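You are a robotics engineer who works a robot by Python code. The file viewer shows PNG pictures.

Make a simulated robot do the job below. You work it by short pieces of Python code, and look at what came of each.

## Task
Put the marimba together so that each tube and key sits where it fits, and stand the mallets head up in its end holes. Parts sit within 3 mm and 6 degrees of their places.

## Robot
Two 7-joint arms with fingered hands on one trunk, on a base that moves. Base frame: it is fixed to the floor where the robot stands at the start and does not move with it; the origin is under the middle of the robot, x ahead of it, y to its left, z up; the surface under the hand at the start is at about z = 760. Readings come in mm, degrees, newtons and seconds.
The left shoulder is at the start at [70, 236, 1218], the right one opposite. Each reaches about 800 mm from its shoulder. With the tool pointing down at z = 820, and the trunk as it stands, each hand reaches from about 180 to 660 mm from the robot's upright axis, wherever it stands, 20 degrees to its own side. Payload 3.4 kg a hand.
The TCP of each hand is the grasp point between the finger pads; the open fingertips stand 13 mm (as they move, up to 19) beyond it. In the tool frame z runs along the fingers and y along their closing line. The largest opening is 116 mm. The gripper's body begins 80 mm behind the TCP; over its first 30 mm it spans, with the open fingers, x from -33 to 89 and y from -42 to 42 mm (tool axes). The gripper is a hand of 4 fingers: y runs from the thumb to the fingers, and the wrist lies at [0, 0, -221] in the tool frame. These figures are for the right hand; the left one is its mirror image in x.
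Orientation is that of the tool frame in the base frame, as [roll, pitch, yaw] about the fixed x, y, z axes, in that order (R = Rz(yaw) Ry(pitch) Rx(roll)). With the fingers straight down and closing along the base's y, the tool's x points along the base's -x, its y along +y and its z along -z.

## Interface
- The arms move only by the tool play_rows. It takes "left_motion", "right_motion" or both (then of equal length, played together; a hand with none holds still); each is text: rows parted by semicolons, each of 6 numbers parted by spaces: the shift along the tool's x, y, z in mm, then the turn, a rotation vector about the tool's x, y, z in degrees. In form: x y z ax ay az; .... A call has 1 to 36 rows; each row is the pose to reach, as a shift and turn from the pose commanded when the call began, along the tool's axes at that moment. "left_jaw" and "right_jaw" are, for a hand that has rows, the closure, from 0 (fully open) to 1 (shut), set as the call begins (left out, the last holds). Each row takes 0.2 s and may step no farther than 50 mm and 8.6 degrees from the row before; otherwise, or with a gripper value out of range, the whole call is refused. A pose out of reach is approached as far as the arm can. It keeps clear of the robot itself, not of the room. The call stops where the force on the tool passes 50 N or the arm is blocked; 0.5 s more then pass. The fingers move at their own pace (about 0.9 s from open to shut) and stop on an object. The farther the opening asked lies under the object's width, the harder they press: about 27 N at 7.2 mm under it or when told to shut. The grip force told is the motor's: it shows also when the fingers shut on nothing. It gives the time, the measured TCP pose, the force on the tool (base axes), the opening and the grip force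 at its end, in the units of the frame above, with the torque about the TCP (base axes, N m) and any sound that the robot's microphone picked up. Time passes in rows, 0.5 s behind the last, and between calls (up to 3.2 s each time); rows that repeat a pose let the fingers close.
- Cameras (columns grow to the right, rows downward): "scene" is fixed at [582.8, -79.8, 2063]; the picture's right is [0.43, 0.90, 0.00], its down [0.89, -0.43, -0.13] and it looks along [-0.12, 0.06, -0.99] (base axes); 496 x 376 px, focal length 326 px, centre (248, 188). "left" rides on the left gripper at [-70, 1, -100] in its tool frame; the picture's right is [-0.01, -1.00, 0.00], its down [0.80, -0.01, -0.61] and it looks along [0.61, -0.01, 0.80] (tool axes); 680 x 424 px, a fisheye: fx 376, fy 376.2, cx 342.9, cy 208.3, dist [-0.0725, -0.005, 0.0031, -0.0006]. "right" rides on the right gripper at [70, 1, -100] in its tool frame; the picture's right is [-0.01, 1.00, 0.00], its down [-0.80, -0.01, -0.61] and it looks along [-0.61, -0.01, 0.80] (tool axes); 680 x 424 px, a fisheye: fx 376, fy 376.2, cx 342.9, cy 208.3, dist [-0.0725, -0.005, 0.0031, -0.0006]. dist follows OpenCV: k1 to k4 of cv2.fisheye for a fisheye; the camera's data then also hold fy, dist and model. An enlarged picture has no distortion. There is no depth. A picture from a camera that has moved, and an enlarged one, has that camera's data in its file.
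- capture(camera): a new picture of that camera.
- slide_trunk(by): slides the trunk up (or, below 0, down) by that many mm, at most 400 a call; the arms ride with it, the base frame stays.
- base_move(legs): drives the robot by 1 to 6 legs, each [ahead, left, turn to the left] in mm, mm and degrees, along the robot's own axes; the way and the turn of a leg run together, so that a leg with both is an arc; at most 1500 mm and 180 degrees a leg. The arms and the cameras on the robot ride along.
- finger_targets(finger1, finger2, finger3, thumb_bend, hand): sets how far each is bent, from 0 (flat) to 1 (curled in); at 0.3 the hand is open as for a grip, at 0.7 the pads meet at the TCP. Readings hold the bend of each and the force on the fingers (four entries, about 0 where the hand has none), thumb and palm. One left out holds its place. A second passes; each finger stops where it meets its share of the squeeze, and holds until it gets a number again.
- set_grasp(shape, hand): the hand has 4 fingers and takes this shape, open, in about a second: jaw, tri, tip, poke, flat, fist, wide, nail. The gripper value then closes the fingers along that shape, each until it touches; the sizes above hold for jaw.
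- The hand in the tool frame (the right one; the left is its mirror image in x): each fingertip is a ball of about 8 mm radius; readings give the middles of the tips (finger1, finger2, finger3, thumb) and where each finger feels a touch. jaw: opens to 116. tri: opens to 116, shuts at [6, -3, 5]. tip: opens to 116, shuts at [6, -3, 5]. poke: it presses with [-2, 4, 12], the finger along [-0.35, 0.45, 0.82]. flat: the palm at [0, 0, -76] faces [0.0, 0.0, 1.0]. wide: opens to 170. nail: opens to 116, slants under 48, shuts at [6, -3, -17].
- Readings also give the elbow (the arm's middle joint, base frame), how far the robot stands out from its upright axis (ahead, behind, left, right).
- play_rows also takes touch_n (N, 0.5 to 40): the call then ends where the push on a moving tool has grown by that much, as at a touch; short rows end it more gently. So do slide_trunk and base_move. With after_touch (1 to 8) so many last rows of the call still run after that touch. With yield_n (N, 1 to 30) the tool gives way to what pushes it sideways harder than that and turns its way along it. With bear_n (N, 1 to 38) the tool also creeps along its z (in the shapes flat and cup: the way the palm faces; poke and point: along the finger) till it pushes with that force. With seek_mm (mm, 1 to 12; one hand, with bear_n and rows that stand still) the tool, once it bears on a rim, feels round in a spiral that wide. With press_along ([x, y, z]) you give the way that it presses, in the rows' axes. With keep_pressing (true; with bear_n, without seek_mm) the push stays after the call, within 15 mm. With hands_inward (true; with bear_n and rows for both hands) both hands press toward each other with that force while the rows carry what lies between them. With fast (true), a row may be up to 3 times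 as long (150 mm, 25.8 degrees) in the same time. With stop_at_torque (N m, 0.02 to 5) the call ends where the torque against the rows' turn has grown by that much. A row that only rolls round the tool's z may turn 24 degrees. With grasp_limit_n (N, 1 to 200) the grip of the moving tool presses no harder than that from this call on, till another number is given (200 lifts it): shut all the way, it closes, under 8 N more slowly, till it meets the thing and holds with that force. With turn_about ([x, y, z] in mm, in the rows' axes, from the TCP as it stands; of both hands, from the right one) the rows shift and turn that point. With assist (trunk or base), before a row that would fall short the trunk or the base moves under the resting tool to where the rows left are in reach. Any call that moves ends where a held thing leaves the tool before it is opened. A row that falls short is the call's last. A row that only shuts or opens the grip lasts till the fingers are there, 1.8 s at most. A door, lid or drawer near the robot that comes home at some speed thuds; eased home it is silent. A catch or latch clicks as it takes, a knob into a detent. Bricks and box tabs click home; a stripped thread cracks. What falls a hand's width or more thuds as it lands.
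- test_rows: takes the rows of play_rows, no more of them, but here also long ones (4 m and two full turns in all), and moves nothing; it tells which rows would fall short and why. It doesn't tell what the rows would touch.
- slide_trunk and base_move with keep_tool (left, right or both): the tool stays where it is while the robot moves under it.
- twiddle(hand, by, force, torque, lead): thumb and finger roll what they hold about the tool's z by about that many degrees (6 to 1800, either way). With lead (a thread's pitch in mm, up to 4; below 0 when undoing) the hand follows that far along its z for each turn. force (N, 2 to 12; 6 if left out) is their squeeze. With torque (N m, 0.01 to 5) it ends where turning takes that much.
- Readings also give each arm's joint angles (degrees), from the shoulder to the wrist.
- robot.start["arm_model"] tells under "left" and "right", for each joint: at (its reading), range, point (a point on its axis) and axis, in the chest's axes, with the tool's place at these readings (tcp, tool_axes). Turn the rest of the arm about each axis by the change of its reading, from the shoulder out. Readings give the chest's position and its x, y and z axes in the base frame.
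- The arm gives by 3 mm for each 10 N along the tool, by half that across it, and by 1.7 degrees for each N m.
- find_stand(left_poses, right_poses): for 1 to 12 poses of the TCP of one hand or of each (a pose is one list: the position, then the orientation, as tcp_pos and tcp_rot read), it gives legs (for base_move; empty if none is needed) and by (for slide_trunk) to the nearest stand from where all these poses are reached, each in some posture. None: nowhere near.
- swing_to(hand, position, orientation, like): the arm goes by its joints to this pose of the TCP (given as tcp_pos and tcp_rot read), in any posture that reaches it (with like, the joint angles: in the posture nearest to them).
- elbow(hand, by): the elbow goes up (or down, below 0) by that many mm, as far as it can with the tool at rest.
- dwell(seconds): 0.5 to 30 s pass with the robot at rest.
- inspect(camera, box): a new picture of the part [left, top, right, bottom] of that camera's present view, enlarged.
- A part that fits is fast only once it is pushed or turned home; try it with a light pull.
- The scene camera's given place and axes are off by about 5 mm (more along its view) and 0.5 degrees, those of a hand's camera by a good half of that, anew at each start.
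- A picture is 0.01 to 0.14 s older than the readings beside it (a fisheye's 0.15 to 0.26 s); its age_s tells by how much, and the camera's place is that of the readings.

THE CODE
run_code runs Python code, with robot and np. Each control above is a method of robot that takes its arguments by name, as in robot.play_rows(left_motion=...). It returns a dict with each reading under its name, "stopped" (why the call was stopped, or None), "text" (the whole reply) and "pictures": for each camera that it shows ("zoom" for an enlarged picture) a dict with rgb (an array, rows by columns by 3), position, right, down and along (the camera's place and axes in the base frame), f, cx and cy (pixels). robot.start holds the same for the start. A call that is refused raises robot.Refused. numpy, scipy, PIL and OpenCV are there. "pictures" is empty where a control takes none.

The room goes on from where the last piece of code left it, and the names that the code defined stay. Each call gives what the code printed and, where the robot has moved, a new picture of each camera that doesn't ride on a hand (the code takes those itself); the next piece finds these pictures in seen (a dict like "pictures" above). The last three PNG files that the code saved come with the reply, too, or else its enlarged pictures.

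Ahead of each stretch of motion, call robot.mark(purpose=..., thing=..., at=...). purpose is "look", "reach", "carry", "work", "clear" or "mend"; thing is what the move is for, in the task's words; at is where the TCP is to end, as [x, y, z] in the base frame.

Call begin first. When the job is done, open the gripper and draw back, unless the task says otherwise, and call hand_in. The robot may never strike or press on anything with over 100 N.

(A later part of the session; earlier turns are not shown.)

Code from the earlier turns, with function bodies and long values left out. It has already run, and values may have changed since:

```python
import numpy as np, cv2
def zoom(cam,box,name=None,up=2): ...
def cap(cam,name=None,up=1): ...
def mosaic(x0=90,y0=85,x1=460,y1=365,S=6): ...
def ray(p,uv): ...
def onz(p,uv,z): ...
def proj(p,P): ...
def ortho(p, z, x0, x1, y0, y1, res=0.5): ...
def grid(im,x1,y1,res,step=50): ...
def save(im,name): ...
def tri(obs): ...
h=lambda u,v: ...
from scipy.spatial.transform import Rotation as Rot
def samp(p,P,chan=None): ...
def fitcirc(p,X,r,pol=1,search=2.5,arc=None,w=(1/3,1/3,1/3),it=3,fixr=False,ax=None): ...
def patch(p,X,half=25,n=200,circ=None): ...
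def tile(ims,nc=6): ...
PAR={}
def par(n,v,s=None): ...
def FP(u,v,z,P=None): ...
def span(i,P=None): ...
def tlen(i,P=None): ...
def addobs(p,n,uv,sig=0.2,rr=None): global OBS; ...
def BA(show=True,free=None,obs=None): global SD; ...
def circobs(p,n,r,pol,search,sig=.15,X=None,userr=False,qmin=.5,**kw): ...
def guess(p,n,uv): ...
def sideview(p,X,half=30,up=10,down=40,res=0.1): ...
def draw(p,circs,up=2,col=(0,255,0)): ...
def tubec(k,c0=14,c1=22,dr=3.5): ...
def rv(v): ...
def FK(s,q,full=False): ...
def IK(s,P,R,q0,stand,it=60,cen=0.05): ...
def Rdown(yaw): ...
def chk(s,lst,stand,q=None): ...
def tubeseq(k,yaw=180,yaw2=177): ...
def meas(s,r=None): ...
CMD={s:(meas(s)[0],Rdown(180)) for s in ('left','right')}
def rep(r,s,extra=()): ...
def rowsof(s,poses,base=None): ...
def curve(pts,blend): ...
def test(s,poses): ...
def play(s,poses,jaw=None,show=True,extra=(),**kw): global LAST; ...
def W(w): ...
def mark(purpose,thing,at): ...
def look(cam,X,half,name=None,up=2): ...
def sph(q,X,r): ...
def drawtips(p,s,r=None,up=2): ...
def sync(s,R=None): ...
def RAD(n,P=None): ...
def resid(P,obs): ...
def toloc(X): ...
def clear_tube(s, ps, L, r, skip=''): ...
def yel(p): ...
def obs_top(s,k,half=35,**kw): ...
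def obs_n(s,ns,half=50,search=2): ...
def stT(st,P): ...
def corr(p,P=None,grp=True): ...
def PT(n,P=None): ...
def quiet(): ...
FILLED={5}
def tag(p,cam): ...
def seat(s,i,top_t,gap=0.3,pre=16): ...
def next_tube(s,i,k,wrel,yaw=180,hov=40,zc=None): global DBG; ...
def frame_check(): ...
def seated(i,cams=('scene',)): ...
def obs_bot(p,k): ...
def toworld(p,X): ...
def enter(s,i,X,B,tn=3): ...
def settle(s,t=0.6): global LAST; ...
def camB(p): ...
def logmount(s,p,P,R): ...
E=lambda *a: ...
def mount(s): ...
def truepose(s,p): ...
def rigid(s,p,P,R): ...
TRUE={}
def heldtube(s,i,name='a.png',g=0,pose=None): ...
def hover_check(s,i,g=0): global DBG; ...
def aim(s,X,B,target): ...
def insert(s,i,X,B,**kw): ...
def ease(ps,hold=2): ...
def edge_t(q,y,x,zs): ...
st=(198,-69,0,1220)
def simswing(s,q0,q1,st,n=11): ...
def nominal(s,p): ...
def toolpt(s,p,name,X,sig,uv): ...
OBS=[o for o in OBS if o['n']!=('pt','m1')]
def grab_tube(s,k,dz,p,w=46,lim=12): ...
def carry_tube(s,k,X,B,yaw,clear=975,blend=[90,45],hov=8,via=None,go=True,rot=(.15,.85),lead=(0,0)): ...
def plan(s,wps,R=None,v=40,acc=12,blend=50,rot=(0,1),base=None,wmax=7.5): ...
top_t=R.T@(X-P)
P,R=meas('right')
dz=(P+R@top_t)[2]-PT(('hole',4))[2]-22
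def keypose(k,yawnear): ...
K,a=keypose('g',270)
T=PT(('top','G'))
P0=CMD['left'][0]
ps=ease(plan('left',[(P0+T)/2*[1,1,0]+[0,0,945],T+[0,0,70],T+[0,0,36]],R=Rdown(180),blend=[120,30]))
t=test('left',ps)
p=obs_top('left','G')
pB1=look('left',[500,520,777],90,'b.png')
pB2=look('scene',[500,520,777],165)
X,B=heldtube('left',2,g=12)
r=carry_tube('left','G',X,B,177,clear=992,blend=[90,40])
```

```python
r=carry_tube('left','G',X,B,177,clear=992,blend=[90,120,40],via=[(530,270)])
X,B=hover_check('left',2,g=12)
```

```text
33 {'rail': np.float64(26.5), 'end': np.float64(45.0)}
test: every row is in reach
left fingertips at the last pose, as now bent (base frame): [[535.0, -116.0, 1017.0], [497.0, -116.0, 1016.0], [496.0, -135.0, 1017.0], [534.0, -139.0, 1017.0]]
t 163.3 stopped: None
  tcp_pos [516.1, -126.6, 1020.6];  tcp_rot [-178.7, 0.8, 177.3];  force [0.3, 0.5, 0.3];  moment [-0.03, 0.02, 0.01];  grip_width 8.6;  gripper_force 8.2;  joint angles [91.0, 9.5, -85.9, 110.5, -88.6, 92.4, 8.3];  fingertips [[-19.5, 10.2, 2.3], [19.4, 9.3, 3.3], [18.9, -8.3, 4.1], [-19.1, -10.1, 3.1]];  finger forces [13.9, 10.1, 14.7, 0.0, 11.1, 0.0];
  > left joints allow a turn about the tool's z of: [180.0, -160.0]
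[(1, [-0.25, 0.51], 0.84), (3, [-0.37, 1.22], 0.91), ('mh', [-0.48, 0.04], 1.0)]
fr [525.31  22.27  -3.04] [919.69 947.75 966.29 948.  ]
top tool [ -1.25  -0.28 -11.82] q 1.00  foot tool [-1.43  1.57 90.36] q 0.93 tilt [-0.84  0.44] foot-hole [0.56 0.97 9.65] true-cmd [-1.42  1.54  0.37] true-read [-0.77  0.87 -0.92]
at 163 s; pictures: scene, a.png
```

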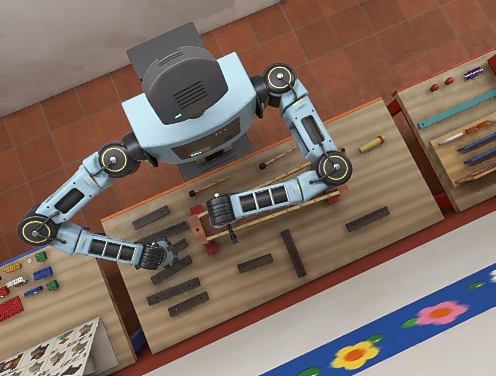

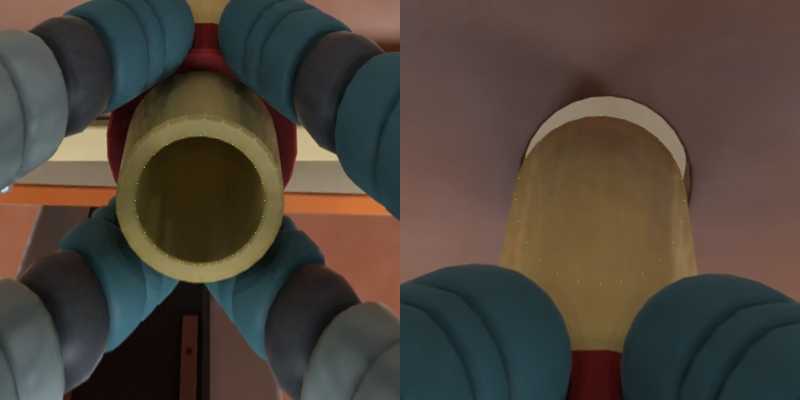

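```python
def insert(s,i,X,B,**kw):
    P,R=TRUE[s];top_t=R.T@(X-P);ft=R.T@(B-P)
    r=enter(s,i,X,B,tn=3.5);P,R=meas(s);dep=PT(('hole',i))[2]-(P+R@ft)[2];print('depth',dep.round(1))
    if r['stopped'] and dep<5: raise Exception('touched at entry')
    r=seat(s,i,top_t,**kw);P,R=meas(s);dz=(P+R@top_t)[2]-PT(('hole',i))[2]-22;print('collar gap',dz.round(2));return dz
dz=insert('left',2,X,B,gap=3.8,pre=18)
assert dz<7
mark('clear','tube 2',CMD['left'][0]+[0,0,50]);r=play('left',[CMD['left']],jaw=W(22),show=False);FILLED.add(2)
T=PT(('top','F'));P0=CMD['left'][0]
ps=ease(plan('left',[np.r_[P0[:2],1005],[545,190,1005],np.r_[T[:2],1005],T+[0,0,36]],R=Rdown(180),blend=[35,120,45],rot=(.1,.8)));print(len(ps));t=test('left',ps)
assert 'every row is in reach' in t['text']
mark('reach','tube 1',T-[0,0,10]);r=play('left',ps)
DBG=[];p=obs_top('left','F');logmount('left',p,*meas('left'));BA(False);print(PT(('top','F')).round(2),truepose('left',p)[0]-CMD['left'][0])
frame_check();seated(2);cap('left','a.png',1.5);
```

```text
t 165.8 stopped: None
  tcp_pos [515.4, -127.7, 998.2];  tcp_rot [-179.1, -0.2, 177.2];  force [0.0, 0.4, -0.4];  moment [-0.01, -0.02, -0.01];  grip_width 8.6;  gripper_force 8.2;  joint angles [89.0, 8.8, -88.3, 109.3, -90.5, 90.8, 7.7];  finger forces [13.9, 10.0, 14.5, 0.1, 11.0, 0.1];
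  > left joints allow a turn about the tool's z of: [170.0, -160.0]
cmd-meas [ 2.11 -1.24 -1.51]
depth 11.9
pre [ 0.13 -1.14 18.83] [-0.3, -0.7, 0.1] None
t 169.2 stopped: None
  tcp_pos [515.0, -126.8, 933.3];  tcp_rot [-179.1, -0.2, 177.2];  force [-0.3, 0.2, 0.7];  moment [-0.01, 0.03, 0.02];  grip_width 8.6;  gripper_force 8.5;  joint angles [83.6, 8.7, -95.6, 108.0, -98.1, 84.8, 7.1];  finger forces [13.8, 10.0, 15.5, 0.0, 10.8, 0.0];
  > left joints allow a turn about the tool's z of: [180.0, -180.0]
from goal [-1.07  0.56 -0.37]
collar gap 3.43
24
test: every row is in reach
left fingertips at the last pose, as now bent (base frame): [[490.0, 392.0, 885.0], [452.0, 390.0, 885.0], [452.0, 361.0, 886.0], [490.0, 361.0, 886.0]]
t 176.4 stopped: None
  tcp_pos [471.7, 376.3, 889.0];  tcp_rot [-179.8, -0.3, 179.9];  force [-0.6, -0.1, -0.4];  moment [0.01, -0.02, -0.05];  grip_width 22.0;  gripper_force 0.1;  joint angles [75.2, 111.5, -98.9, 127.0, -99.5, 68.8, -73.3];
  > left joints allow a turn about the tool's z of: [100.0, -240.0]
left F [ 0.32 -0.36  0.  ] 0.05 1.0
[472.58 376.36 853.16] [-1.77677264  1.24040876 -1.44945574]
frame [([-0.18, -0.04], np.float64(1.0)), ([-0.05, -0.02], np.float64(1.0))]
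seated 2 scene [-0.41 -0.24] -0.05 0.93
at 176 s; pictures: scene, a.png
```

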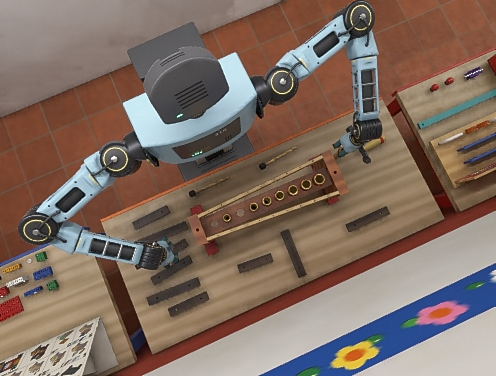

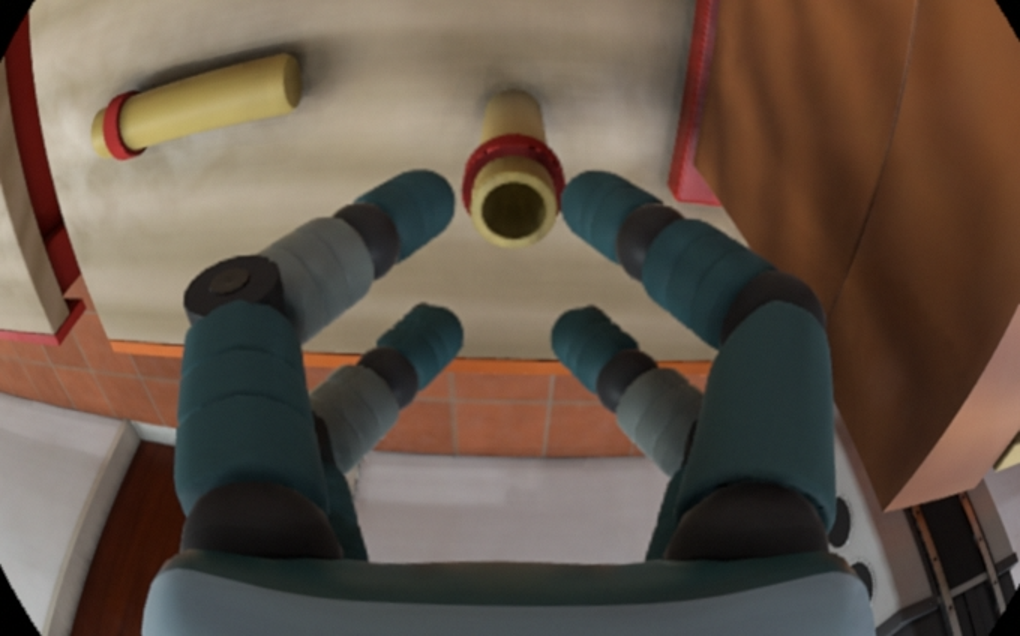

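```python
r=grab_tube('left','F',-10.0,p,w=32)
X,B=heldtube('left',1,g=11)
assert min(np.array(r['left_finger forces'])[[0,1,2,4]])>3
r=carry_tube('left','F',X,B,177,clear=992,blend=[60,120,40],via=[(540,220)])
X,B=hover_check('left',1,g=11)
```

```text
at [0.32 0.04 0.64] None [0.2, -0.3, -0.4]
t 180.4 stopped: None
  tcp_pos [472.6, 376.2, 843.7];  tcp_rot [-179.8, -0.2, 179.9];  force [0.0, -0.3, -0.2];  moment [0.0, 0.05, 0.0];  grip_width 7.7;  gripper_force 12.2;  joint angles [71.4, 106.4, -103.8, 123.0, -103.6, 60.9, -70.8];  fingertips [[-18.8, 6.2, 3.6], [18.8, 4.9, 2.6], [20.1, -11.4, 2.7], [-19.8, -7.9, 1.8]];  finger forces [14.8, 12.4, 13.4, 0.0, 9.8, 0.1];
  > left joints allow a turn about the tool's z of: [100.0, -240.0]
[[-14.3, 4.1, 3.1], [13.9, 3.7, 3.2], [13.5, -7.5, 3.3], [-14.8, -5.7, 3.2]] err [ 0.02 -0.16  0.54]
top tool [-1.00e-02 -2.30e+00 -1.13e+01] q 0.93  foot tool [-0.87  0.19 81.77] q 0.85 tilt [-0.33 -1.33] foot-hole [ -41.54  553.56 -157.77] true-cmd [-1.63  1.1  -0.66] true-read [0. 0. 0.]
30 {'rail': np.float64(24.4), 'end': np.float64(29.5)}
test: every row is in reach
left fingertips at the last pose, as now bent (base frame): [[534.0, -170.0, 1008.0], [496.0, -169.0, 1008.0], [495.0, -186.0, 1009.0], [534.0, -185.0, 1009.0]]
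t 187.3 stopped: None
  tcp_pos [515.8, -175.9, 1011.2];  tcp_rot [-178.4, -0.5, 177.0];  force [-0.1, -0.3, 0.2];  moment [-0.01, -0.04, -0.01];  grip_width 7.0;  gripper_force 11.5;  joint angles [89.8, -0.6, -86.1, 99.5, -89.4, 92.2, 7.1];  fingertips [[-18.8, 5.6, 3.2], [18.8, 2.7, 2.0], [18.5, -10.1, 3.3], [-20.6, -6.7, 2.8]];  finger forces [12.4, 12.9, 16.6, 0.0, 14.8, 0.0];
  > left joints allow a turn about the tool's z of: [170.0, -160.0]
[(3, [-0.78, 0.37], 0.94), ('mh', [-0.52, 0.86], 1.0)]
fr [525.33  22.28  -3.05] [919.73 947.78 966.32 948.  ]
top tool [ -1.41  -3.78 -12.09] q 0.97  foot tool [ 0.71 -1.37 80.74] q 0.92 tilt [1.73 0.05] foot-hole [-1.24 -2.15 10.17] true-cmd [-0.6   0.02  0.79] true-read [-0.88 -0.1  -0.63]
at 187 s; pictures: scene, a.png
```

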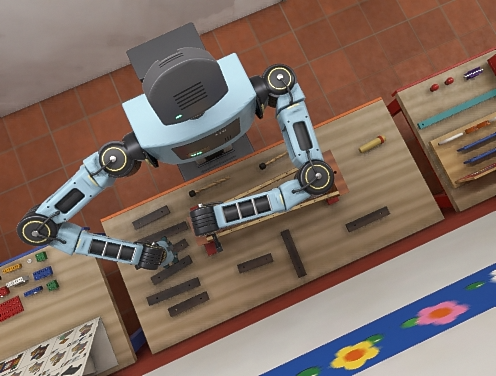

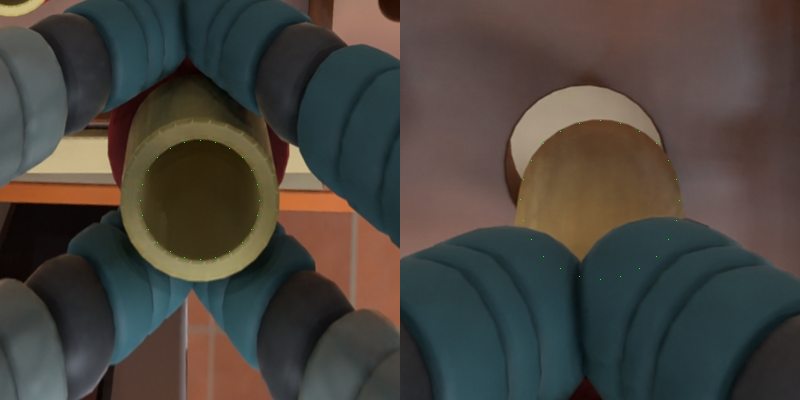

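```python
dz=insert('left',1,X,B,gap=5.0,pre=20)
look('left',PT(('hole',1)),70,'a.png',1);
```

```text
t 189.6 stopped: None
  tcp_pos [516.2, -173.7, 988.3];  tcp_rot [-178.3, 1.0, 177.1];  force [-0.2, 0.0, -0.5];  moment [0.02, 0.02, -0.01];  grip_width 7.0;  gripper_force 12.3;  joint angles [88.4, -0.1, -89.0, 101.4, -92.8, 89.8, 8.4];  finger forces [12.3, 13.0, 16.7, 0.0, 15.0, 0.0];
  > left joints allow a turn about the tool's z of: [180.0, -160.0]
cmd-meas [-1.87 -0.24 -1.68]
depth 12.1
pre [-1.86 -0.03 19.49] [2.6, 0.2, 2.2] None
t 192.7 stopped: None
  tcp_pos [513.8, -173.2, 934.9];  tcp_rot [-178.3, 1.1, 177.1];  force [2.8, 0.0, 0.3];  moment [0.0, -0.04, 0.01];  grip_width 6.7;  gripper_force 12.3;  joint angles [84.1, -0.3, -95.0, 100.7, -98.2, 84.7, 8.6];  finger forces [13.4, 9.3, 18.1, 0.0, 20.2, 0.0];
  > left joints allow a turn about the tool's z of: [180.0, -170.0]
from goal [0.11 0.76 0.39]
collar gap 5.39
at 193 s; pictures: scene, a.png
```

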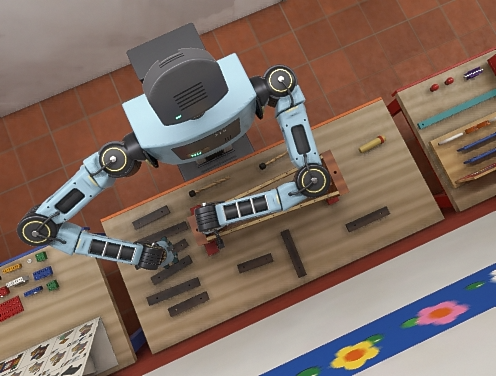

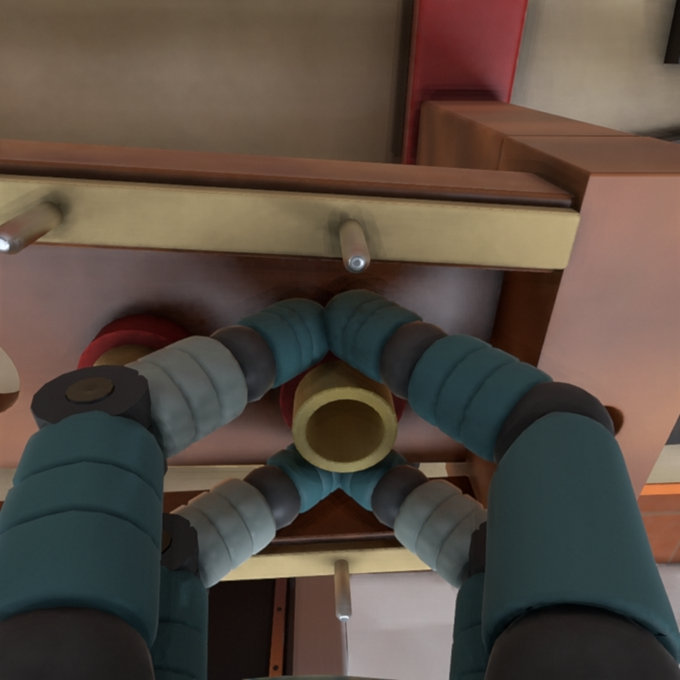

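```python
Bf=np.array([496.2,467,773.6]);Bt=np.array([492.3,579,777.8]);Ba=(Bt-Bf)/np.linalg.norm(Bt-Bf)
Gp=Bf+Ba*75.5+[0,0,4];yawB=np.degrees(np.arctan2(Ba[1],Ba[0]))+180;Rp=Rdown(yawB);print(Gp,yawB)
def Rside(phi,down=0,s='left'):
    z=np.array([np.cos(np.radians(phi))*np.cos(np.radians(down)),np.sin(np.radians(phi))*np.cos(np.radians(down)),-np.sin(np.radians(down))])
    up=np.array([0,0,1.])-z*z[2];up/=np.linalg.norm(up);x=-up if s=='left' else up
    return np.array([x,np.cross(z,x),z]).T
for phi,xy in ((90,(480,605)),(60,(570,590)),(45,(610,560))):
    R1=Rside(phi,2.2);w=Rot.from_matrix(Rp.T@R1).as_rotvec();S=np.r_[xy,836];print(phi,np.degrees(np.linalg.norm(w)).round(0),'wrist',(S-221*R1[:,2]).round(0))
    R2=Rdown(phi+180)
    chk('left',[('pick',Gp,Rp),('1/3',(2*Gp+S)/3+[0,0,70],Rp@rv(w/3)),('2/3',(Gp+2*S)/3+[0,0,60],Rp@rv(2*w/3)),('stand',S,R1),('mid',S+[0,0,35],Rside(phi,45)),('top',S+[0,0,70],R2)],st,[75,100,-95,95,-90,65,-20])
```

```text
[493.57441781 542.40133473 780.42755005] 271.99431509734234
90 88.0 wrist [480. 384. 844.]
pick     [494 542 780] err 0.0 marg 45 [  59   90 -102   76  -77   48  -17] elbow [ 286  441 1200]
1/3      [489 563 869] err 0.0 marg 38 [  56  102  -91  105 -126   62   23] elbow [ 240  441 1236]
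2/3      [485 584 877] err 0.0 marg 6 [  45   93  -91  107 -158   81   47] elbow [ 276  442 1209]
stand    [480 605 836] err 0.0 marg 2 [  59   63 -131   78 -162   97   72] elbow [ 377  402 1131]
mid      [480 605 871] err 0.0 marg 18 [  68  100 -107  104 -146   67   32] elbow [ 244  441 1220]
top      [480 605 906] err 0.0 marg 45 [ 72 101 -94  74 -80  70 -29] elbow [ 242  441 1225]
60 92.0 wrist [460. 399. 844.]
pick     [494 542 780] err 0.0 marg 45 [  59   90 -102   76  -77   48  -17] elbow [ 286  441 1200]
1/3      [519 558 869] err 0.0 marg 35 [  57  103  -92  106 -129   53   19] elbow [ 236  440 1238]
2/3      [545 574 877] err 49.7 marg 0 [  36   95  -85  109 -164   66   48] elbow [ 270  442 1218]
stand    [570 590 836] err 70.7 marg 0 [  71   57 -147   81 -164   87   82] elbow [ 412  388 1146]
mid      [570 590 871] err 0.0 marg 9 [  79   99 -116  101 -155   48   13] elbow [ 248  442 1210]
top      [570 590 906] err 0.0 marg 41 [ 80  84 -98  60 -82  74 -56] elbow [ 319  437 1207]
45 97.0 wrist [454. 404. 844.]
pick     [494 542 780] err 0.0 marg 45 [  59   90 -102   76  -77   48  -17] elbow [ 286  441 1200]
1/3      [532 548 869] err 0.0 marg 33 [  57  104  -93  107 -131   48   18] elbow [ 234  440 1239]
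2/3      [571 554 877] err 90.5 marg 0 [  39   96  -88  112 -164   60   50] elbow [ 266  442 1221]
stand    [610 560 836] err 119.4 marg 0 [  75   54 -147   84 -164   87   85] elbow [ 426  380 1151]
mid      [610 560 871] err 0.0 marg 7 [  82   97 -119  100 -157   38    4] elbow [ 254  442 1208]
top      [610 560 906] err 0.0 marg 40 [ 82  79 -99  59 -82  75 -66] elbow [ 345  430 1204]
at 193 s; pictures: none, as the robot has not moved
```

```python
for phi,xy in ((100,(450,600)),(110,(420,595)),(-30,(640,420)),(-60,(580,400)),(0,(690,460))):
    R1=Rside(phi,2.2);w=Rot.from_matrix(Rp.T@R1).as_rotvec();S=np.r_[xy,836];print(phi,np.degrees(np.linalg.norm(w)).round(0),'wrist',(S-221*R1[:,2]).round(0))
    R2=Rdown(phi+180)
    chk('left',[('pick',Gp,Rp),('1/3',(2*Gp+S)/3+[0,0,70],Rp@rv(w/3)),('2/3',(Gp+2*S)/3+[0,0,60],Rp@rv(2*w/3)),('stand',S,R1),('mid',S+[0,0,35],Rside(phi,45)),('top',S+[0,0,70],R2)],st,[75,100,-95,95,-90,65,-20])
```

```text
100 88.0 wrist [488. 383. 844.]
pick     [494 542 780] err 0.0 marg 45 [  59   90 -102   76  -77   48  -17] elbow [ 286  441 1200]
1/3      [479 562 869] err 0.0 marg 39 [  56  102  -91  105 -124   65   24] elbow [ 242  441 1235]
2/3      [465 581 877] err 0.0 marg 11 [  46   92  -91  106 -153   86   48] elbow [ 279  442 1206]
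stand    [450 600 836] err 0.0 marg 8 [  53   64 -122   77 -156  101   70] elbow [ 369  403 1124]
mid      [450 600 871] err 0.0 marg 23 [  61  100 -102  104 -141   72   39] elbow [ 245  442 1225]
top      [450 600 906] err 0.0 marg 40 [ 68 107 -93  80 -79  68 -19] elbow [ 217  437 1238]
110 89.0 wrist [496. 387. 844.]
pick     [494 542 780] err 0.0 marg 45 [  59   90 -102   76  -77   48  -17] elbow [ 286  441 1200]
1/3      [469 560 869] err 0.0 marg 40 [  56  101  -91  104 -123   68   25] elbow [ 243  441 1234]
2/3      [445 577 877] err 0.0 marg 17 [  46   91  -91  105 -147   91   49] elbow [ 282  441 1204]
stand    [420 595 836] err 0.0 marg 11 [  50   64 -117   75 -149  104   70] elbow [ 366  403 1120]
mid      [420 595 871] err 0.0 marg 28 [  57  101  -99  105 -136   77   45] elbow [ 244  441 1228]
top      [420 595 906] err 0.0 marg 35 [ 65 112 -93  85 -77  65 -10] elbow [ 195  431 1251]
-30 139.0 wrist [449. 530. 844.]
pick     [494 542 780] err 0.0 marg 45 [  59   90 -102   76  -77   48  -17] elbow [ 286  441 1200]
1/3      [542 502 869] err 0.0 marg 34 [  58  112 -101  110 -117   17  -11] elbow [ 198  432 1255]
2/3      [591 461 877] err 0.0 marg 8 [  92  110 -139  100 -123  -22  -48] elbow [ 190  431 1196]
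stand    [640 420 836] err 0.0 marg 32 [  39   64 -115   46 -115  -81  -62] elbow [ 347  402 1101]
mid      [640 420 871] err 0.0 marg 10 [ -33  107  -23   89 -154  -29  -33] elbow [ 325  432 1265]
top      [640 420 906] err 66.4 marg 0 [ -53  147  -25   87 -164  -38   19] elbow [ 459  326 1334]
-60 160.0 wrist [470. 591. 844.]
pick     [494 542 780] err 0.0 marg 45 [  59   90 -102   76  -77   48  -17] elbow [ 286  441 1200]
1/3      [522 495 869] err 0.0 marg 30 [  72  117 -113  105  -58   18  -79] elbow [ 168  424 1240]
2/3      [551 447 877] err 0.0 marg 6 [ 139  141 -140   83  -52   61 -154] elbow [ 150  353 1053]
stand    [580 400 836] err 248.1 marg 0 [ 170  140 -147   27  -74  111 -172] elbow [ 255  355 1020]
mid      [580 400 871] err 22.1 marg 0 [ 167  136 -147   80  -91   91 -172] elbow [ 246  370 1035]
top      [580 400 906] err 0.0 marg 29 [ 102   91 -118  104  -94   74 -136] elbow [ 290  441 1211]
0 120.0 wrist [469. 460. 844.]
pick     [494 542 780] err 0.0 marg 45 [  59   90 -102   76  -77   48  -17] elbow [ 286  441 1200]
1/3      [559 515 869] err 0.0 marg 33 [  59  106  -97  109 -131   32   10] elbow [ 221  438 1243]
2/3      [625 487 877] err 39.7 marg 0 [ 140  143 -147  107 -153   22  -48] elbow [ 151  345 1045]
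stand    [690 460 836] err 241.1 marg 0 [ 153  142 -147   75 -164  -36  -58] elbow [ 195  349 1026]
mid      [690 460 871] err 0.0 marg 33 [  79   91 -114   92 -101   10  -79] elbow [ 286  441 1204]
top      [690 460 906] err 0.0 marg 40 [  84   66 -100   62  -85   75  -95] elbow [ 399  407 1201]
at 193 s; pictures: none, as the robot has not moved
```

```python
mark('clear','tube 1',CMD['left'][0]+[0,0,50]);r=play('left',[CMD['left']],jaw=W(17),show=True,extra=('finger forces',));FILLED.add(1)
P0=CMD['left'][0]
ps=ease(plan('left',[np.r_[P0[:2],1005],[545,190,1005],[500,470,1005],Gp+[0,0,110],Gp+[0,0,50]],R=Rp,blend=[35,120,90,40],rot=(.25,.9),wmax=8));print(len(ps));t=test('left',ps)
assert 'every row is in reach' in t['text']
for P,R in ps[::3]: print(P.round(0),end='')
mark('mend','tube 3',Gp);r=play('left',ps)
frame_check();seated(1)
pB3=look('left',Bf+Ba*56,85,'a.png',1)
save(grid(ortho(corr(pB3),777,460,540,450,600,0.2),540,600,0.2,10),'b.png');print(CMD['left'][0],truepose('left',pB3)[0])
```

```text
t 194.2 stopped: None
  tcp_pos [513.7, -167.9, 935.6];  tcp_rot [-178.5, 1.1, 177.2];  force [3.1, 13.4, 3.9];  moment [-0.02, -0.05, 0.08];  grip_width 16.5;  gripper_force 0.0;  joint angles [84.2, 0.1, -95.0, 101.0, -98.1, 85.0, 8.7];  finger forces [0.0, 0.0, 28.7, 0.0, 34.5, 0.1];
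  > left joints allow a turn about the tool's z of: [180.0, -170.0]
30
test: every row is in reach
left fingertips at the last pose, as now bent (base frame): [[474.0, 560.0, 824.0], [475.0, 522.0, 824.0], [506.0, 524.0, 826.0], [506.0, 564.0, 825.0]]
[ 514. -174.  940.][ 517. -138. 1005.][ 527.  -22. 1005.][ 536.   94. 1005.][ 537.  210. 1005.][ 523.  325. 1005.][505. 440. 997.][495. 523. 921.][494. 542. 837.][494. 542. 831.]t 201.2 stopped: None
  tcp_pos [492.6, 543.1, 829.5];  tcp_rot [179.9, 0.0, -88.1];  force [0.2, 0.9, -0.2];  moment [-0.01, 0.01, 0.02];  grip_width 17.4;  gripper_force 0.0;  joint angles [73.0, 99.5, -104.4, 85.3, -84.1, 59.3, -14.2];
  > left joints allow a turn about the tool's z of: [150.0, -180.0]
frame [([-0.49, -0.91], np.float64(0.99)), ([0.04, -0.9], np.float64(0.86))]
seated 1 scene [-0.82 -1.38] -0.09 0.94
[493.57441781 542.40133473 830.42755005] [492.11766887 541.6991309  828.60433122]
at 201 s; pictures: scene, a.png, b.png
```

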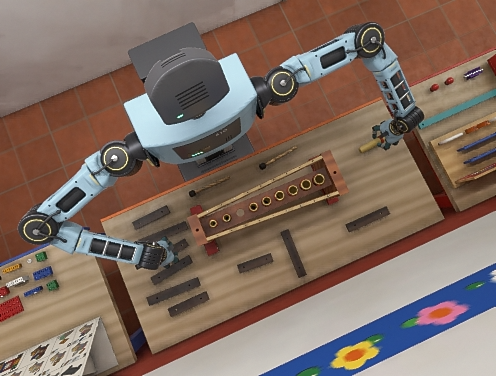

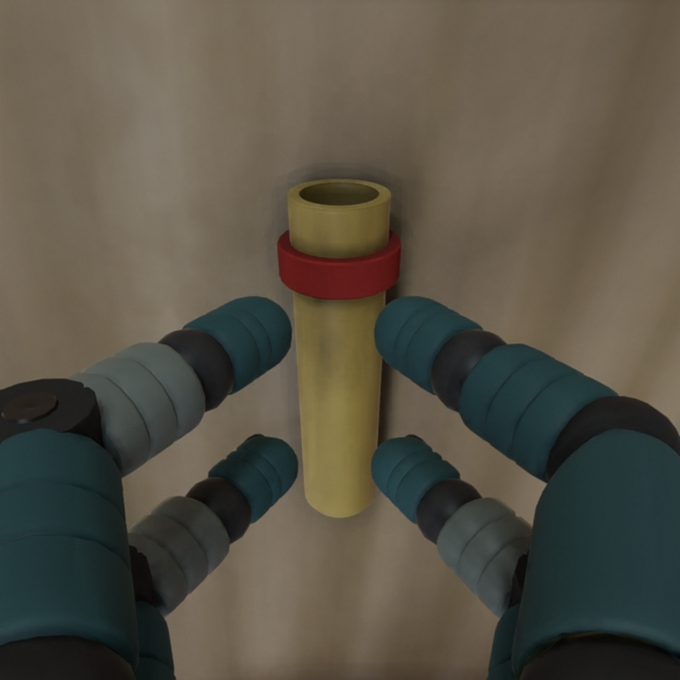

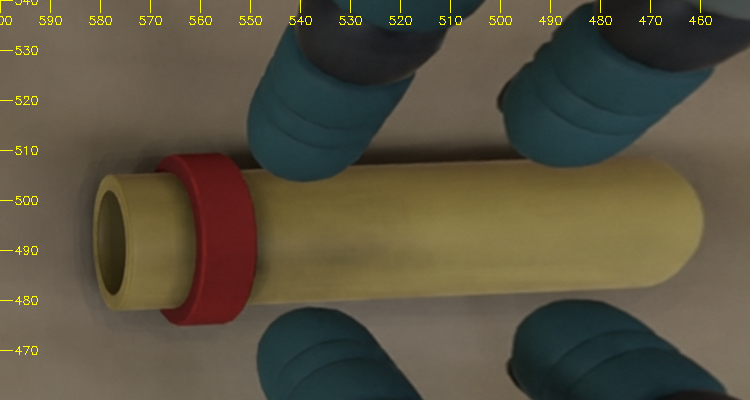

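```python
G=Gp+[1.3,0.5,1.0]
ps=plan('left',[G+[0,0,25],G],v=16,acc=6,blend=20)
mark('mend','tube 3',Gp);r=play('left',ps,jaw=W(56),show=False);print(meas('left')[0],r['left_force'],r['stopped'])
assert not r['stopped'] and abs(r['left_force'][2])<3
r=play('left',[CMD['left']]*7,jaw=1.0,grasp_limit_n=14,extra=('fingertips','finger forces'));print(r.get('left_touch'))
look('left',Bf+Ba*56,75,'a.png',1);
```

```text
[494.  541.4 781.3] [-0.7, 0.9, -0.1] None
t 205.3 stopped: None
  tcp_pos [494.1, 541.1, 781.3];  tcp_rot [179.9, 0.0, -88.1];  force [-1.1, 0.2, 0.2];  moment [0.02, 0.0, 0.01];  grip_width 25.3;  gripper_force 14.4;  joint angles [68.5, 93.0, -109.3, 79.1, -79.5, 50.5, -15.9];  fingertips [[-19.3, 23.4, 3.4], [18.6, 19.6, 5.2], [18.5, -17.3, 4.0], [-18.9, -20.3, 4.1]];  finger forces [13.8, 13.5, 13.0, 0.1, 14.2, 0.1];
  > left joints allow a turn about the tool's z of: [150.0, -180.0]
[[-18.8, 17.7, 4.3], [17.8, 13.0, 5.1], [19.6, -12.6, 5.2], [-19.1, -15.1, 3.9]]
at 205 s; pictures: scene, a.png
```

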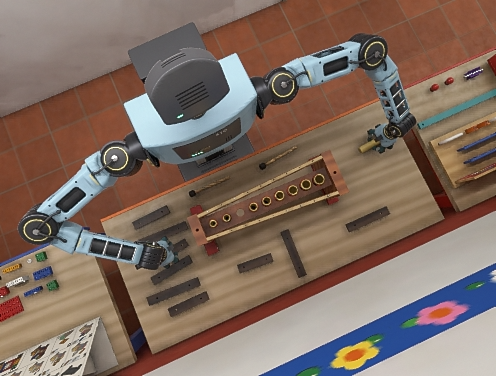

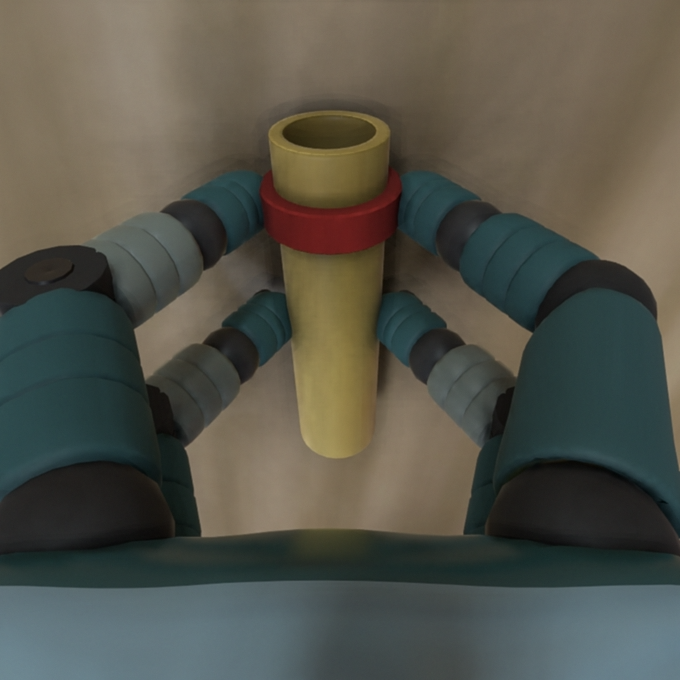

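```python
R1=Rside(105,2.2);S=np.array([440,592,836.])
ps=ease(plan('left',[CMD['left'][0]+[0,0,50],[465,585,880],S+[0,0,14]],R=R1,blend=[35,40],rot=(.14,.95),v=16,acc=5,wmax=6.5));print(len(ps));t=test('left',ps)
for P,R in ps[::2]: print(P.round(0),'foot',(P+R@[76,0,5]).round(0),'wrist',(P-221*R[:,2]).round(0))
assert 'every row is in reach' in t['text']
mark('mend','tube 3',S);r=play('left',ps,extra=('fingertips','finger forces','elbow'))
pv=look('left',S+[0,0,0],75,'a.png',1);zoom('scene',[325,95,425,205],'b.png');
```

```text
24
test: every row is in reach
left fingertips at the last pose, as now bent (base frame): [[415.0, 590.0, 867.0], [419.0, 591.0, 829.0], [454.0, 600.0, 829.0], [456.0, 602.0, 867.0]]
[495. 543. 783.] foot [498. 467. 778.] wrist [ 495.  543. 1004.]
[495. 543. 794.] foot [498. 467. 789.] wrist [ 495.  543. 1015.]
[494. 544. 810.] foot [498. 470. 793.] wrist [ 500.  508. 1028.]
[492. 547. 826.] foot [497. 479. 793.] wrist [ 506.  466. 1031.]
[487. 553. 841.] foot [493. 494. 794.] wrist [ 510.  430. 1023.]
[481. 562. 853.] foot [486. 514. 794.] wrist [ 513.  403. 1004.]
[473. 572. 863.] foot [477. 538. 795.] wrist [514. 386. 975.]
[461. 582. 866.] foot [463. 564. 792.] wrist [510. 378. 934.]
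[448. 589. 859.] foot [448. 587. 783.] wrist [504. 376. 879.]
[441. 592. 851.] foot [440. 594. 775.] wrist [498. 378. 860.]
[440. 592. 850.] foot [440. 594. 774.] wrist [497. 379. 859.]
[440. 592. 850.] foot [439. 594. 774.] wrist [497. 379. 858.]
t 210.2 stopped: None
  tcp_pos [439.2, 591.1, 847.9];  tcp_rot [173.5, 87.5, -81.4];  force [-0.5, 0.1, 0.0];  moment [-0.01, -0.05, -0.02];  grip_width 25.3;  gripper_force 14.2;  joint angles [51.6, 70.1, -113.5, 84.2, -156.7, 106.7, 66.4];  fingertips [[-19.3, 23.4, 3.4], [18.6, 19.6, 5.2], [18.5, -17.3, 4.0], [-18.9, -20.3, 4.1]];  finger forces [14.1, 12.9, 12.7, 0.0, 14.3, 0.0];  elbow [348.8, 414.2, 1124.2];
  > left joints allow a turn about the tool's z of: [240.0, -110.0]
at 210 s; pictures: scene, a.png, b.png
```

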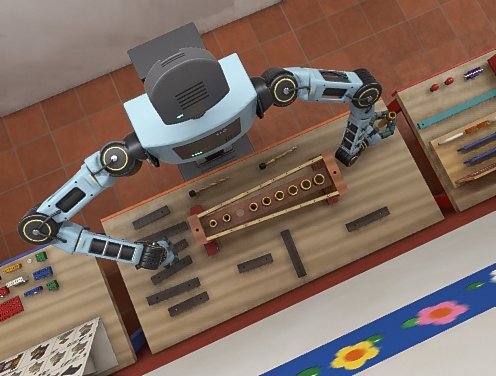

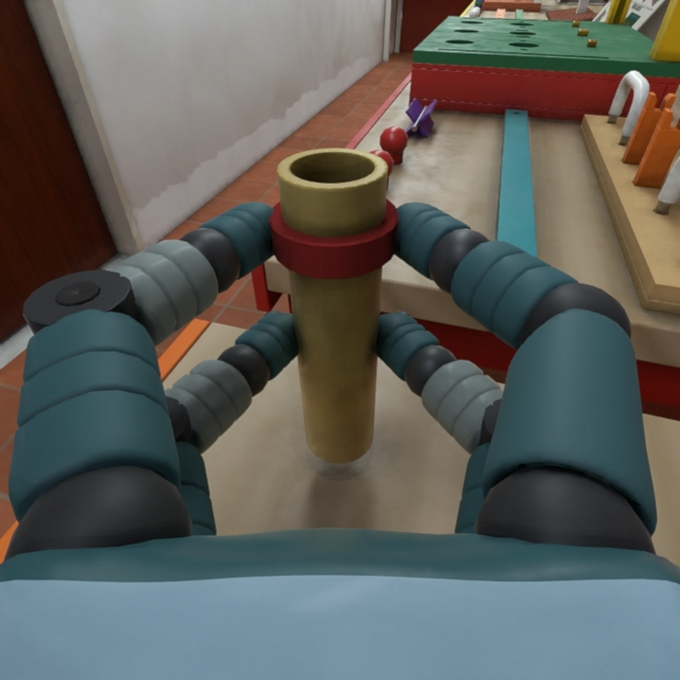

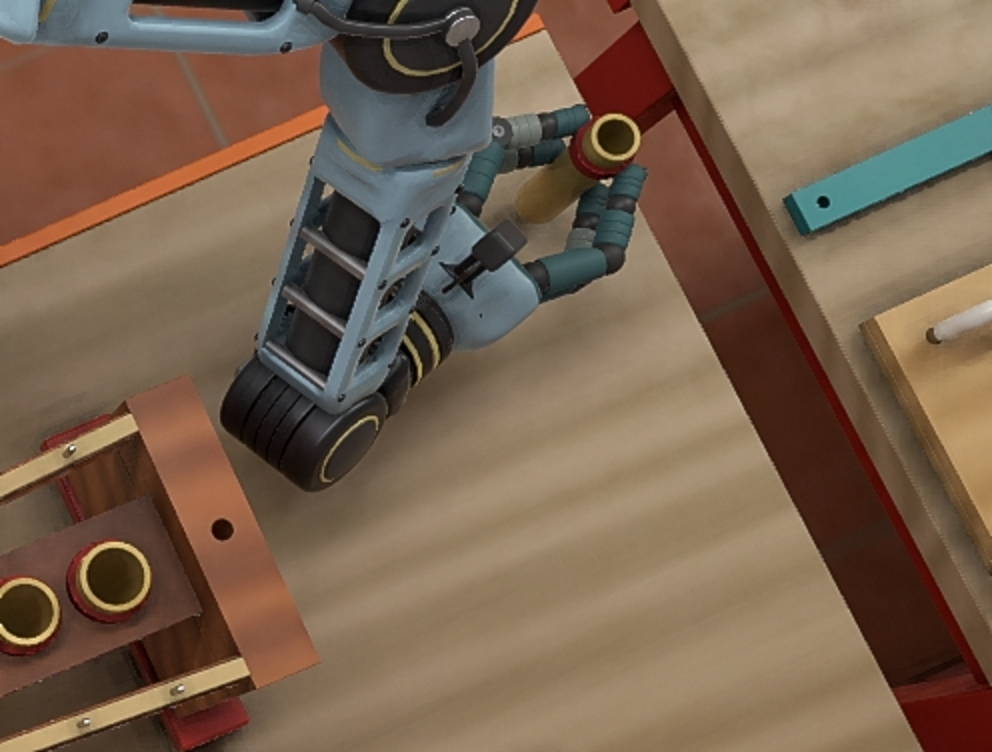

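```python
P,R=meas('left');q=rigid('left',pv,P,R);ri=RAD(('top','B'))
X=onz(q,[[333,167]],P[2]+37)[0];X,rr,ql=fitcirc(q,X,ri,1,2);X=q['position']+(X-q['position'])*ri/rr;print('top',X.round(1),ql)
B=X-[0,0,110];d=q['position']-B;a=np.degrees(np.arctan2(d[1],d[0]));B0=B.copy()
B=onz(q,[[340,462]],B[2])[0]-d/np.linalg.norm(d[:2])*[1,1,0]*(ri+3)
B,_,ql=fitcirc(yel(q),B,ri+3,-1,2,arc=(a-70,a+70),fixr=True);print('foot',B.round(1),ql,'tilt',np.degrees((X-B)[:2]/110).round(1))
pFing=look('scene',P-40*R[:,2],165);qs=corr(pFing)
# finger outline in the upper finger plane, in tool axes
zz=np.arange(-100,30,.2);yy=np.arange(-80,80,.2);im=np.nan_to_num(samp(qs,P+R[:,0]*-19+zz[:,None,None]*R[:,2]+yy[None,:,None]*R[:,1])).astype(np.uint8).copy()
for v in range(-80,81,10): cv2.line(im,(int((v+80)*5),0),(int((v+80)*5),650),(0,255,0) if v==0 else (120,120,120),1)
for v in range(-100,31,10): cv2.line(im,(0,int((v+100)*5)),(800,int((v+100)*5)),(0,255,0) if v==0 else (120,120,120),1)
save(im,'a.png')
ps=[(CMD['left'][0]-[0,0,z],CMD['left'][1]) for z in (4,8,10,12,14,16,18)]
mark('mend','tube 3',S);r=play('left',ps,touch_n=3,extra=('finger forces',))
```

```text
top [436.1 597.  884.2] 0.8555555555555555
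foot [437.5 596.3 774.2] 1.0 tilt [-0.7  0.4]
t 212.3 stopped: stopped in row 7 (left hand): the force on the tool changed by as much as was asked; the commanded pose now lies on the row's line, as far along as the tool got
  tcp_pos [438.3, 590.8, 834.1];  tcp_rot [173.3, 87.4, -81.5];  force [0.6, 0.8, -0.6];  moment [-0.05, 0.02, -0.01];  grip_width 25.3;  gripper_force 13.7;  joint angles [49.7, 67.5, -113.5, 80.6, -155.8, 105.2, 67.6];  finger forces [14.4, 12.6, 12.4, 0.1, 14.6, 0.0];
  > left joints allow a turn about the tool's z of: [250.0, -110.0]
  > stopped in row 7 (left hand): the force on the tool changed by as much as was asked; the commanded pose now lies on the row's line, as far along as the tool got
at 212 s; pictures: scene, a.png
```

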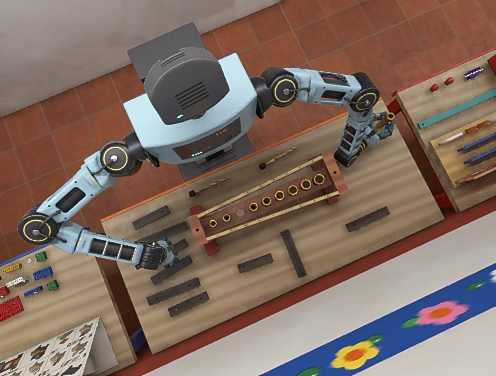

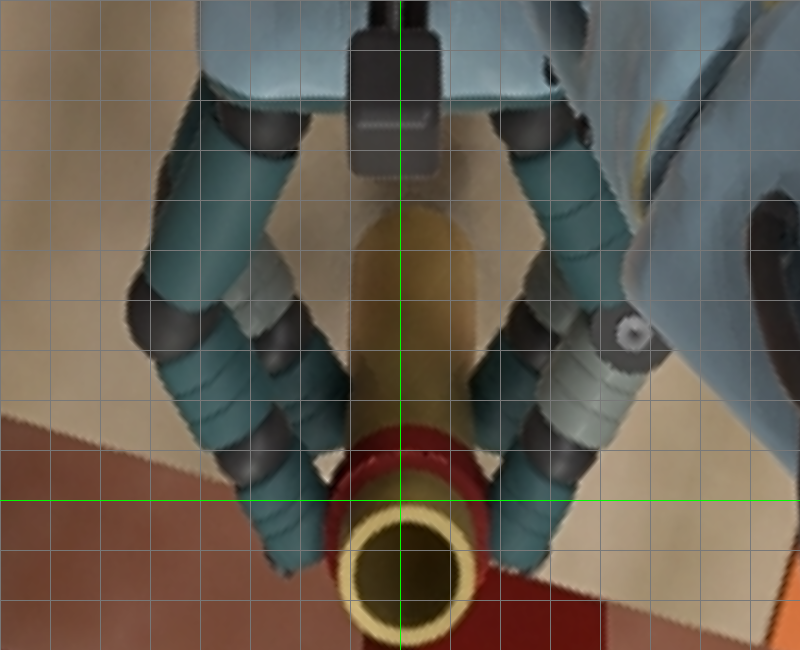

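```python
P,R=meas('left');Tb=np.array([436.0,596.3,871.2])
r=play('left',[CMD['left']],jaw=W(60),extra=('finger forces',))
R2=Rdown(285);P0=CMD['left'][0]
ps=ease(plan('left',[P0+[5,-18,25],Tb+[2,-10,40],Tb+[0,0,38]],R=R2,blend=[20,8],rot=(.0,.97),v=10,acc=4,wmax=7.5));print(len(ps));t=test('left',ps)
# least distance from the tube's axis to the palm and camera along the way
ax=np.array([np.r_[Tb[:2],z] for z in np.linspace(760,871,30)])
print(min(np.linalg.norm(ax-(P+R@np.array(c)),axis=1).min() for P,R in ps for c in [(0,0,-76),(30,0,-78),(-30,0,-78),(-70,0,-88),(52,0,-100)]))
assert 'every row is in reach' in t['text']
mark('mend','tube 3',Tb-[0,0,10]);r=play('left',ps)
par('TB',Tb[:2]);OBS=[o for o in OBS if o['n'][1]!='B']
DBG=[];p=obs_top('left','B');logmount('left',p,*meas('left'));obs_top('scene','B',150);BA(False);print(PT(('top','B')).round(2),truepose('left',p)[0]-CMD['left'][0])
cap('left','a.png',1.5);
```

```text
t 213.4 stopped: None
  tcp_pos [437.8, 590.9, 834.6];  tcp_rot [173.5, 87.5, -81.2];  force [0.2, 1.1, -0.4];  moment [0.01, -0.03, 0.01];  grip_width 59.0;  gripper_force 0.1;  joint angles [49.6, 67.3, -113.4, 80.5, -155.7, 105.3, 67.6];  finger forces [0.1, 0.0, 0.0, 0.1, 0.0, 0.0];
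  > left joints allow a turn about the tool's z of: [250.0, -110.0]
18
test: every row is in reach
left fingertips at the last pose, as now bent (base frame): [[394.0, 606.0, 904.0], [404.0, 569.0, 905.0], [478.0, 589.0, 904.0], [467.0, 625.0, 905.0]]
80.56687746613616
t 217.1 stopped: None
  tcp_pos [436.8, 598.4, 909.0];  tcp_rot [179.8, -0.1, -75.0];  force [-0.2, 0.4, -0.9];  moment [0.03, 0.0, 0.0];  grip_width 59.0;  gripper_force 0.1;  joint angles [72.7, 111.3, -93.3, 83.8, -81.4, 71.6, -14.1];
  > left joints allow a turn about the tool's z of: [150.0, -180.0]
left B [1.64 1.55 0.  ] -0.04 1.0
scene B [ 1.37 -1.4   0.  ] -0.0 0.97
[437.11 595.41 871.  ] [ 0.76119458  1.19431972 -0.06603849]
at 217 s; pictures: scene, a.png
```

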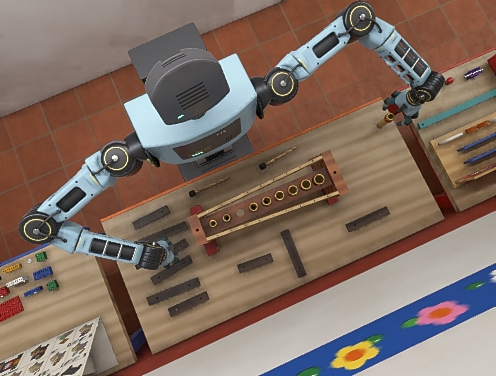

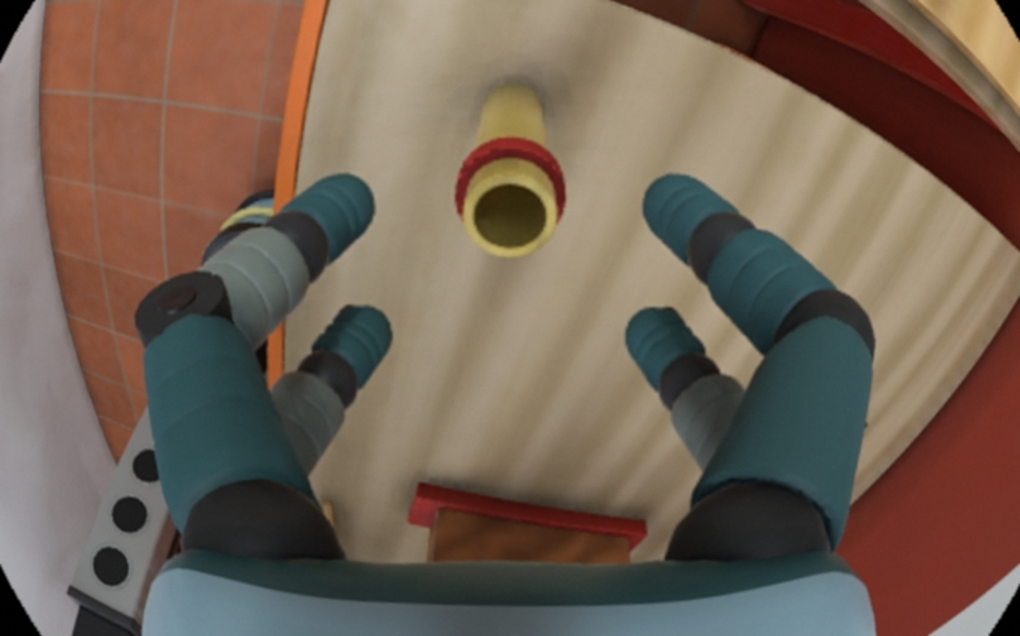

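```python
EP=0
def new_epoch():
    global EP
    for o in OBS: o.setdefault('ep',EP)
    par('fr%d'%EP,PAR['fr'],[20,20,5]);EP+=1;par('fr',PAR['fr'],[3,3,.5])
_resid=resid
def resid(P,obs):
    out=np.zeros((len(obs),3));eps=np.array([o.get('ep',EP) for o in obs])
    for e in set(eps):
        Q=P if e==EP else dict(P,fr=P['fr%d'%e]);ii=np.where(eps==e)[0];out[ii]=_resid(Q,[obs[j] for j in ii])
    return out
new_epoch();DBG=[]
for n in [('mh',-1),('mh',1)]: obs_n('scene',[n],150)
BA(False);print(PAR['fr0'].round(2),PAR['fr'].round(2))
STAND={'B'}
r=grab_tube('left','B',-10.5,p,w=44)
X,B=heldtube('left',3,g=12)
assert min(np.array(r['left_finger forces'])[[0,1,2,4]])>3
r=carry_tube('left','B',X,B,177,clear=992,blend=[90,120,40],via=[(535,270)],rot=(.05,.85))
X,B=hover_check('left',3,g=12)
```

```text
scene ('mh', -1) [-0.48 -0.95  0.  ] 0.0 0.99
scene ('mh', 1) [ 0.05 -0.88  0.  ] 0.0 0.94
[525.07  22.47  -3.05] [524.85  21.57  -3.11]
at [-1.81 -1.1   2.3 ] None [-0.1, 0.1, -0.1]
t 220.5 stopped: None
  tcp_pos [437.5, 595.0, 860.8];  tcp_rot [179.8, -0.1, -75.0];  force [-0.5, 1.1, 0.3];  moment [0.01, 0.01, 0.05];  grip_width 7.3;  gripper_force 8.1;  joint angles [70.6, 107.4, -100.2, 81.2, -78.9, 62.8, -14.5];  fingertips [[-19.3, 11.6, 4.0], [18.3, 15.8, 3.9], [19.7, -10.7, 3.8], [-19.3, -5.8, 3.1]];  finger forces [9.5, 11.2, 9.1, 0.0, 11.0, 0.1];
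  > left joints allow a turn about the tool's z of: [150.0, -180.0]
[[-14.1, 9.2, 4.3], [14.7, 13.1, 4.4], [14.1, -8.2, 4.3], [-15.4, -3.9, 4.5]] err [ 0.39 -0.4   0.3 ]
top tool [  1.02   3.2  -11.53] q 0.99  foot tool [-0.57 -1.39 99.37] q 1.00 tilt [-1.91 -1.25] foot-hole [ -81.02  673.94 -158.19] true-cmd [0.43 0.35 1.16] true-read [0. 0. 0.]
33 {'rail': np.float64(28.3), 'end': np.float64(45.0)}
test: every row is in reach
left fingertips at the last pose, as now bent (base frame): [[540.0, -68.0, 1026.0], [502.0, -63.0, 1026.0], [501.0, -89.0, 1025.0], [540.0, -86.0, 1026.0]]
t 227.9 stopped: None
  tcp_pos [520.7, -79.9, 1029.5];  tcp_rot [177.6, -1.0, 177.0];  force [0.3, 0.1, 0.0];  moment [-0.01, 0.0, -0.02];  grip_width 5.2;  gripper_force 8.5;  joint angles [96.5, 16.6, -87.2, 114.2, -81.4, 93.9, 4.9];  fingertips [[-18.3, 10.4, 3.3], [18.4, 12.1, 4.0], [18.8, -12.6, 3.9], [-21.3, -3.0, 2.0]];  finger forces [10.1, 8.9, 14.6, 0.1, 13.4, 0.0];
  > left joints allow a turn about the tool's z of: [170.0, -170.0]
[('mh', [-1.26, -0.27], 1.0)]
fr [524.81  21.57  -3.12] [919.66 947.7  966.25 948.  ]
top tool [  1.09  -0.13 -12.21] q 1.00  foot tool [-3.95 -0.36 98.88] q 0.92 tilt [-1.74 -2.13] foot-hole [ 3.64  2.19 11.14] true-cmd [0.63 1.58 3.29] true-read [-0.15  0.26  0.17]
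at 228 s; pictures: scene, a.png
```

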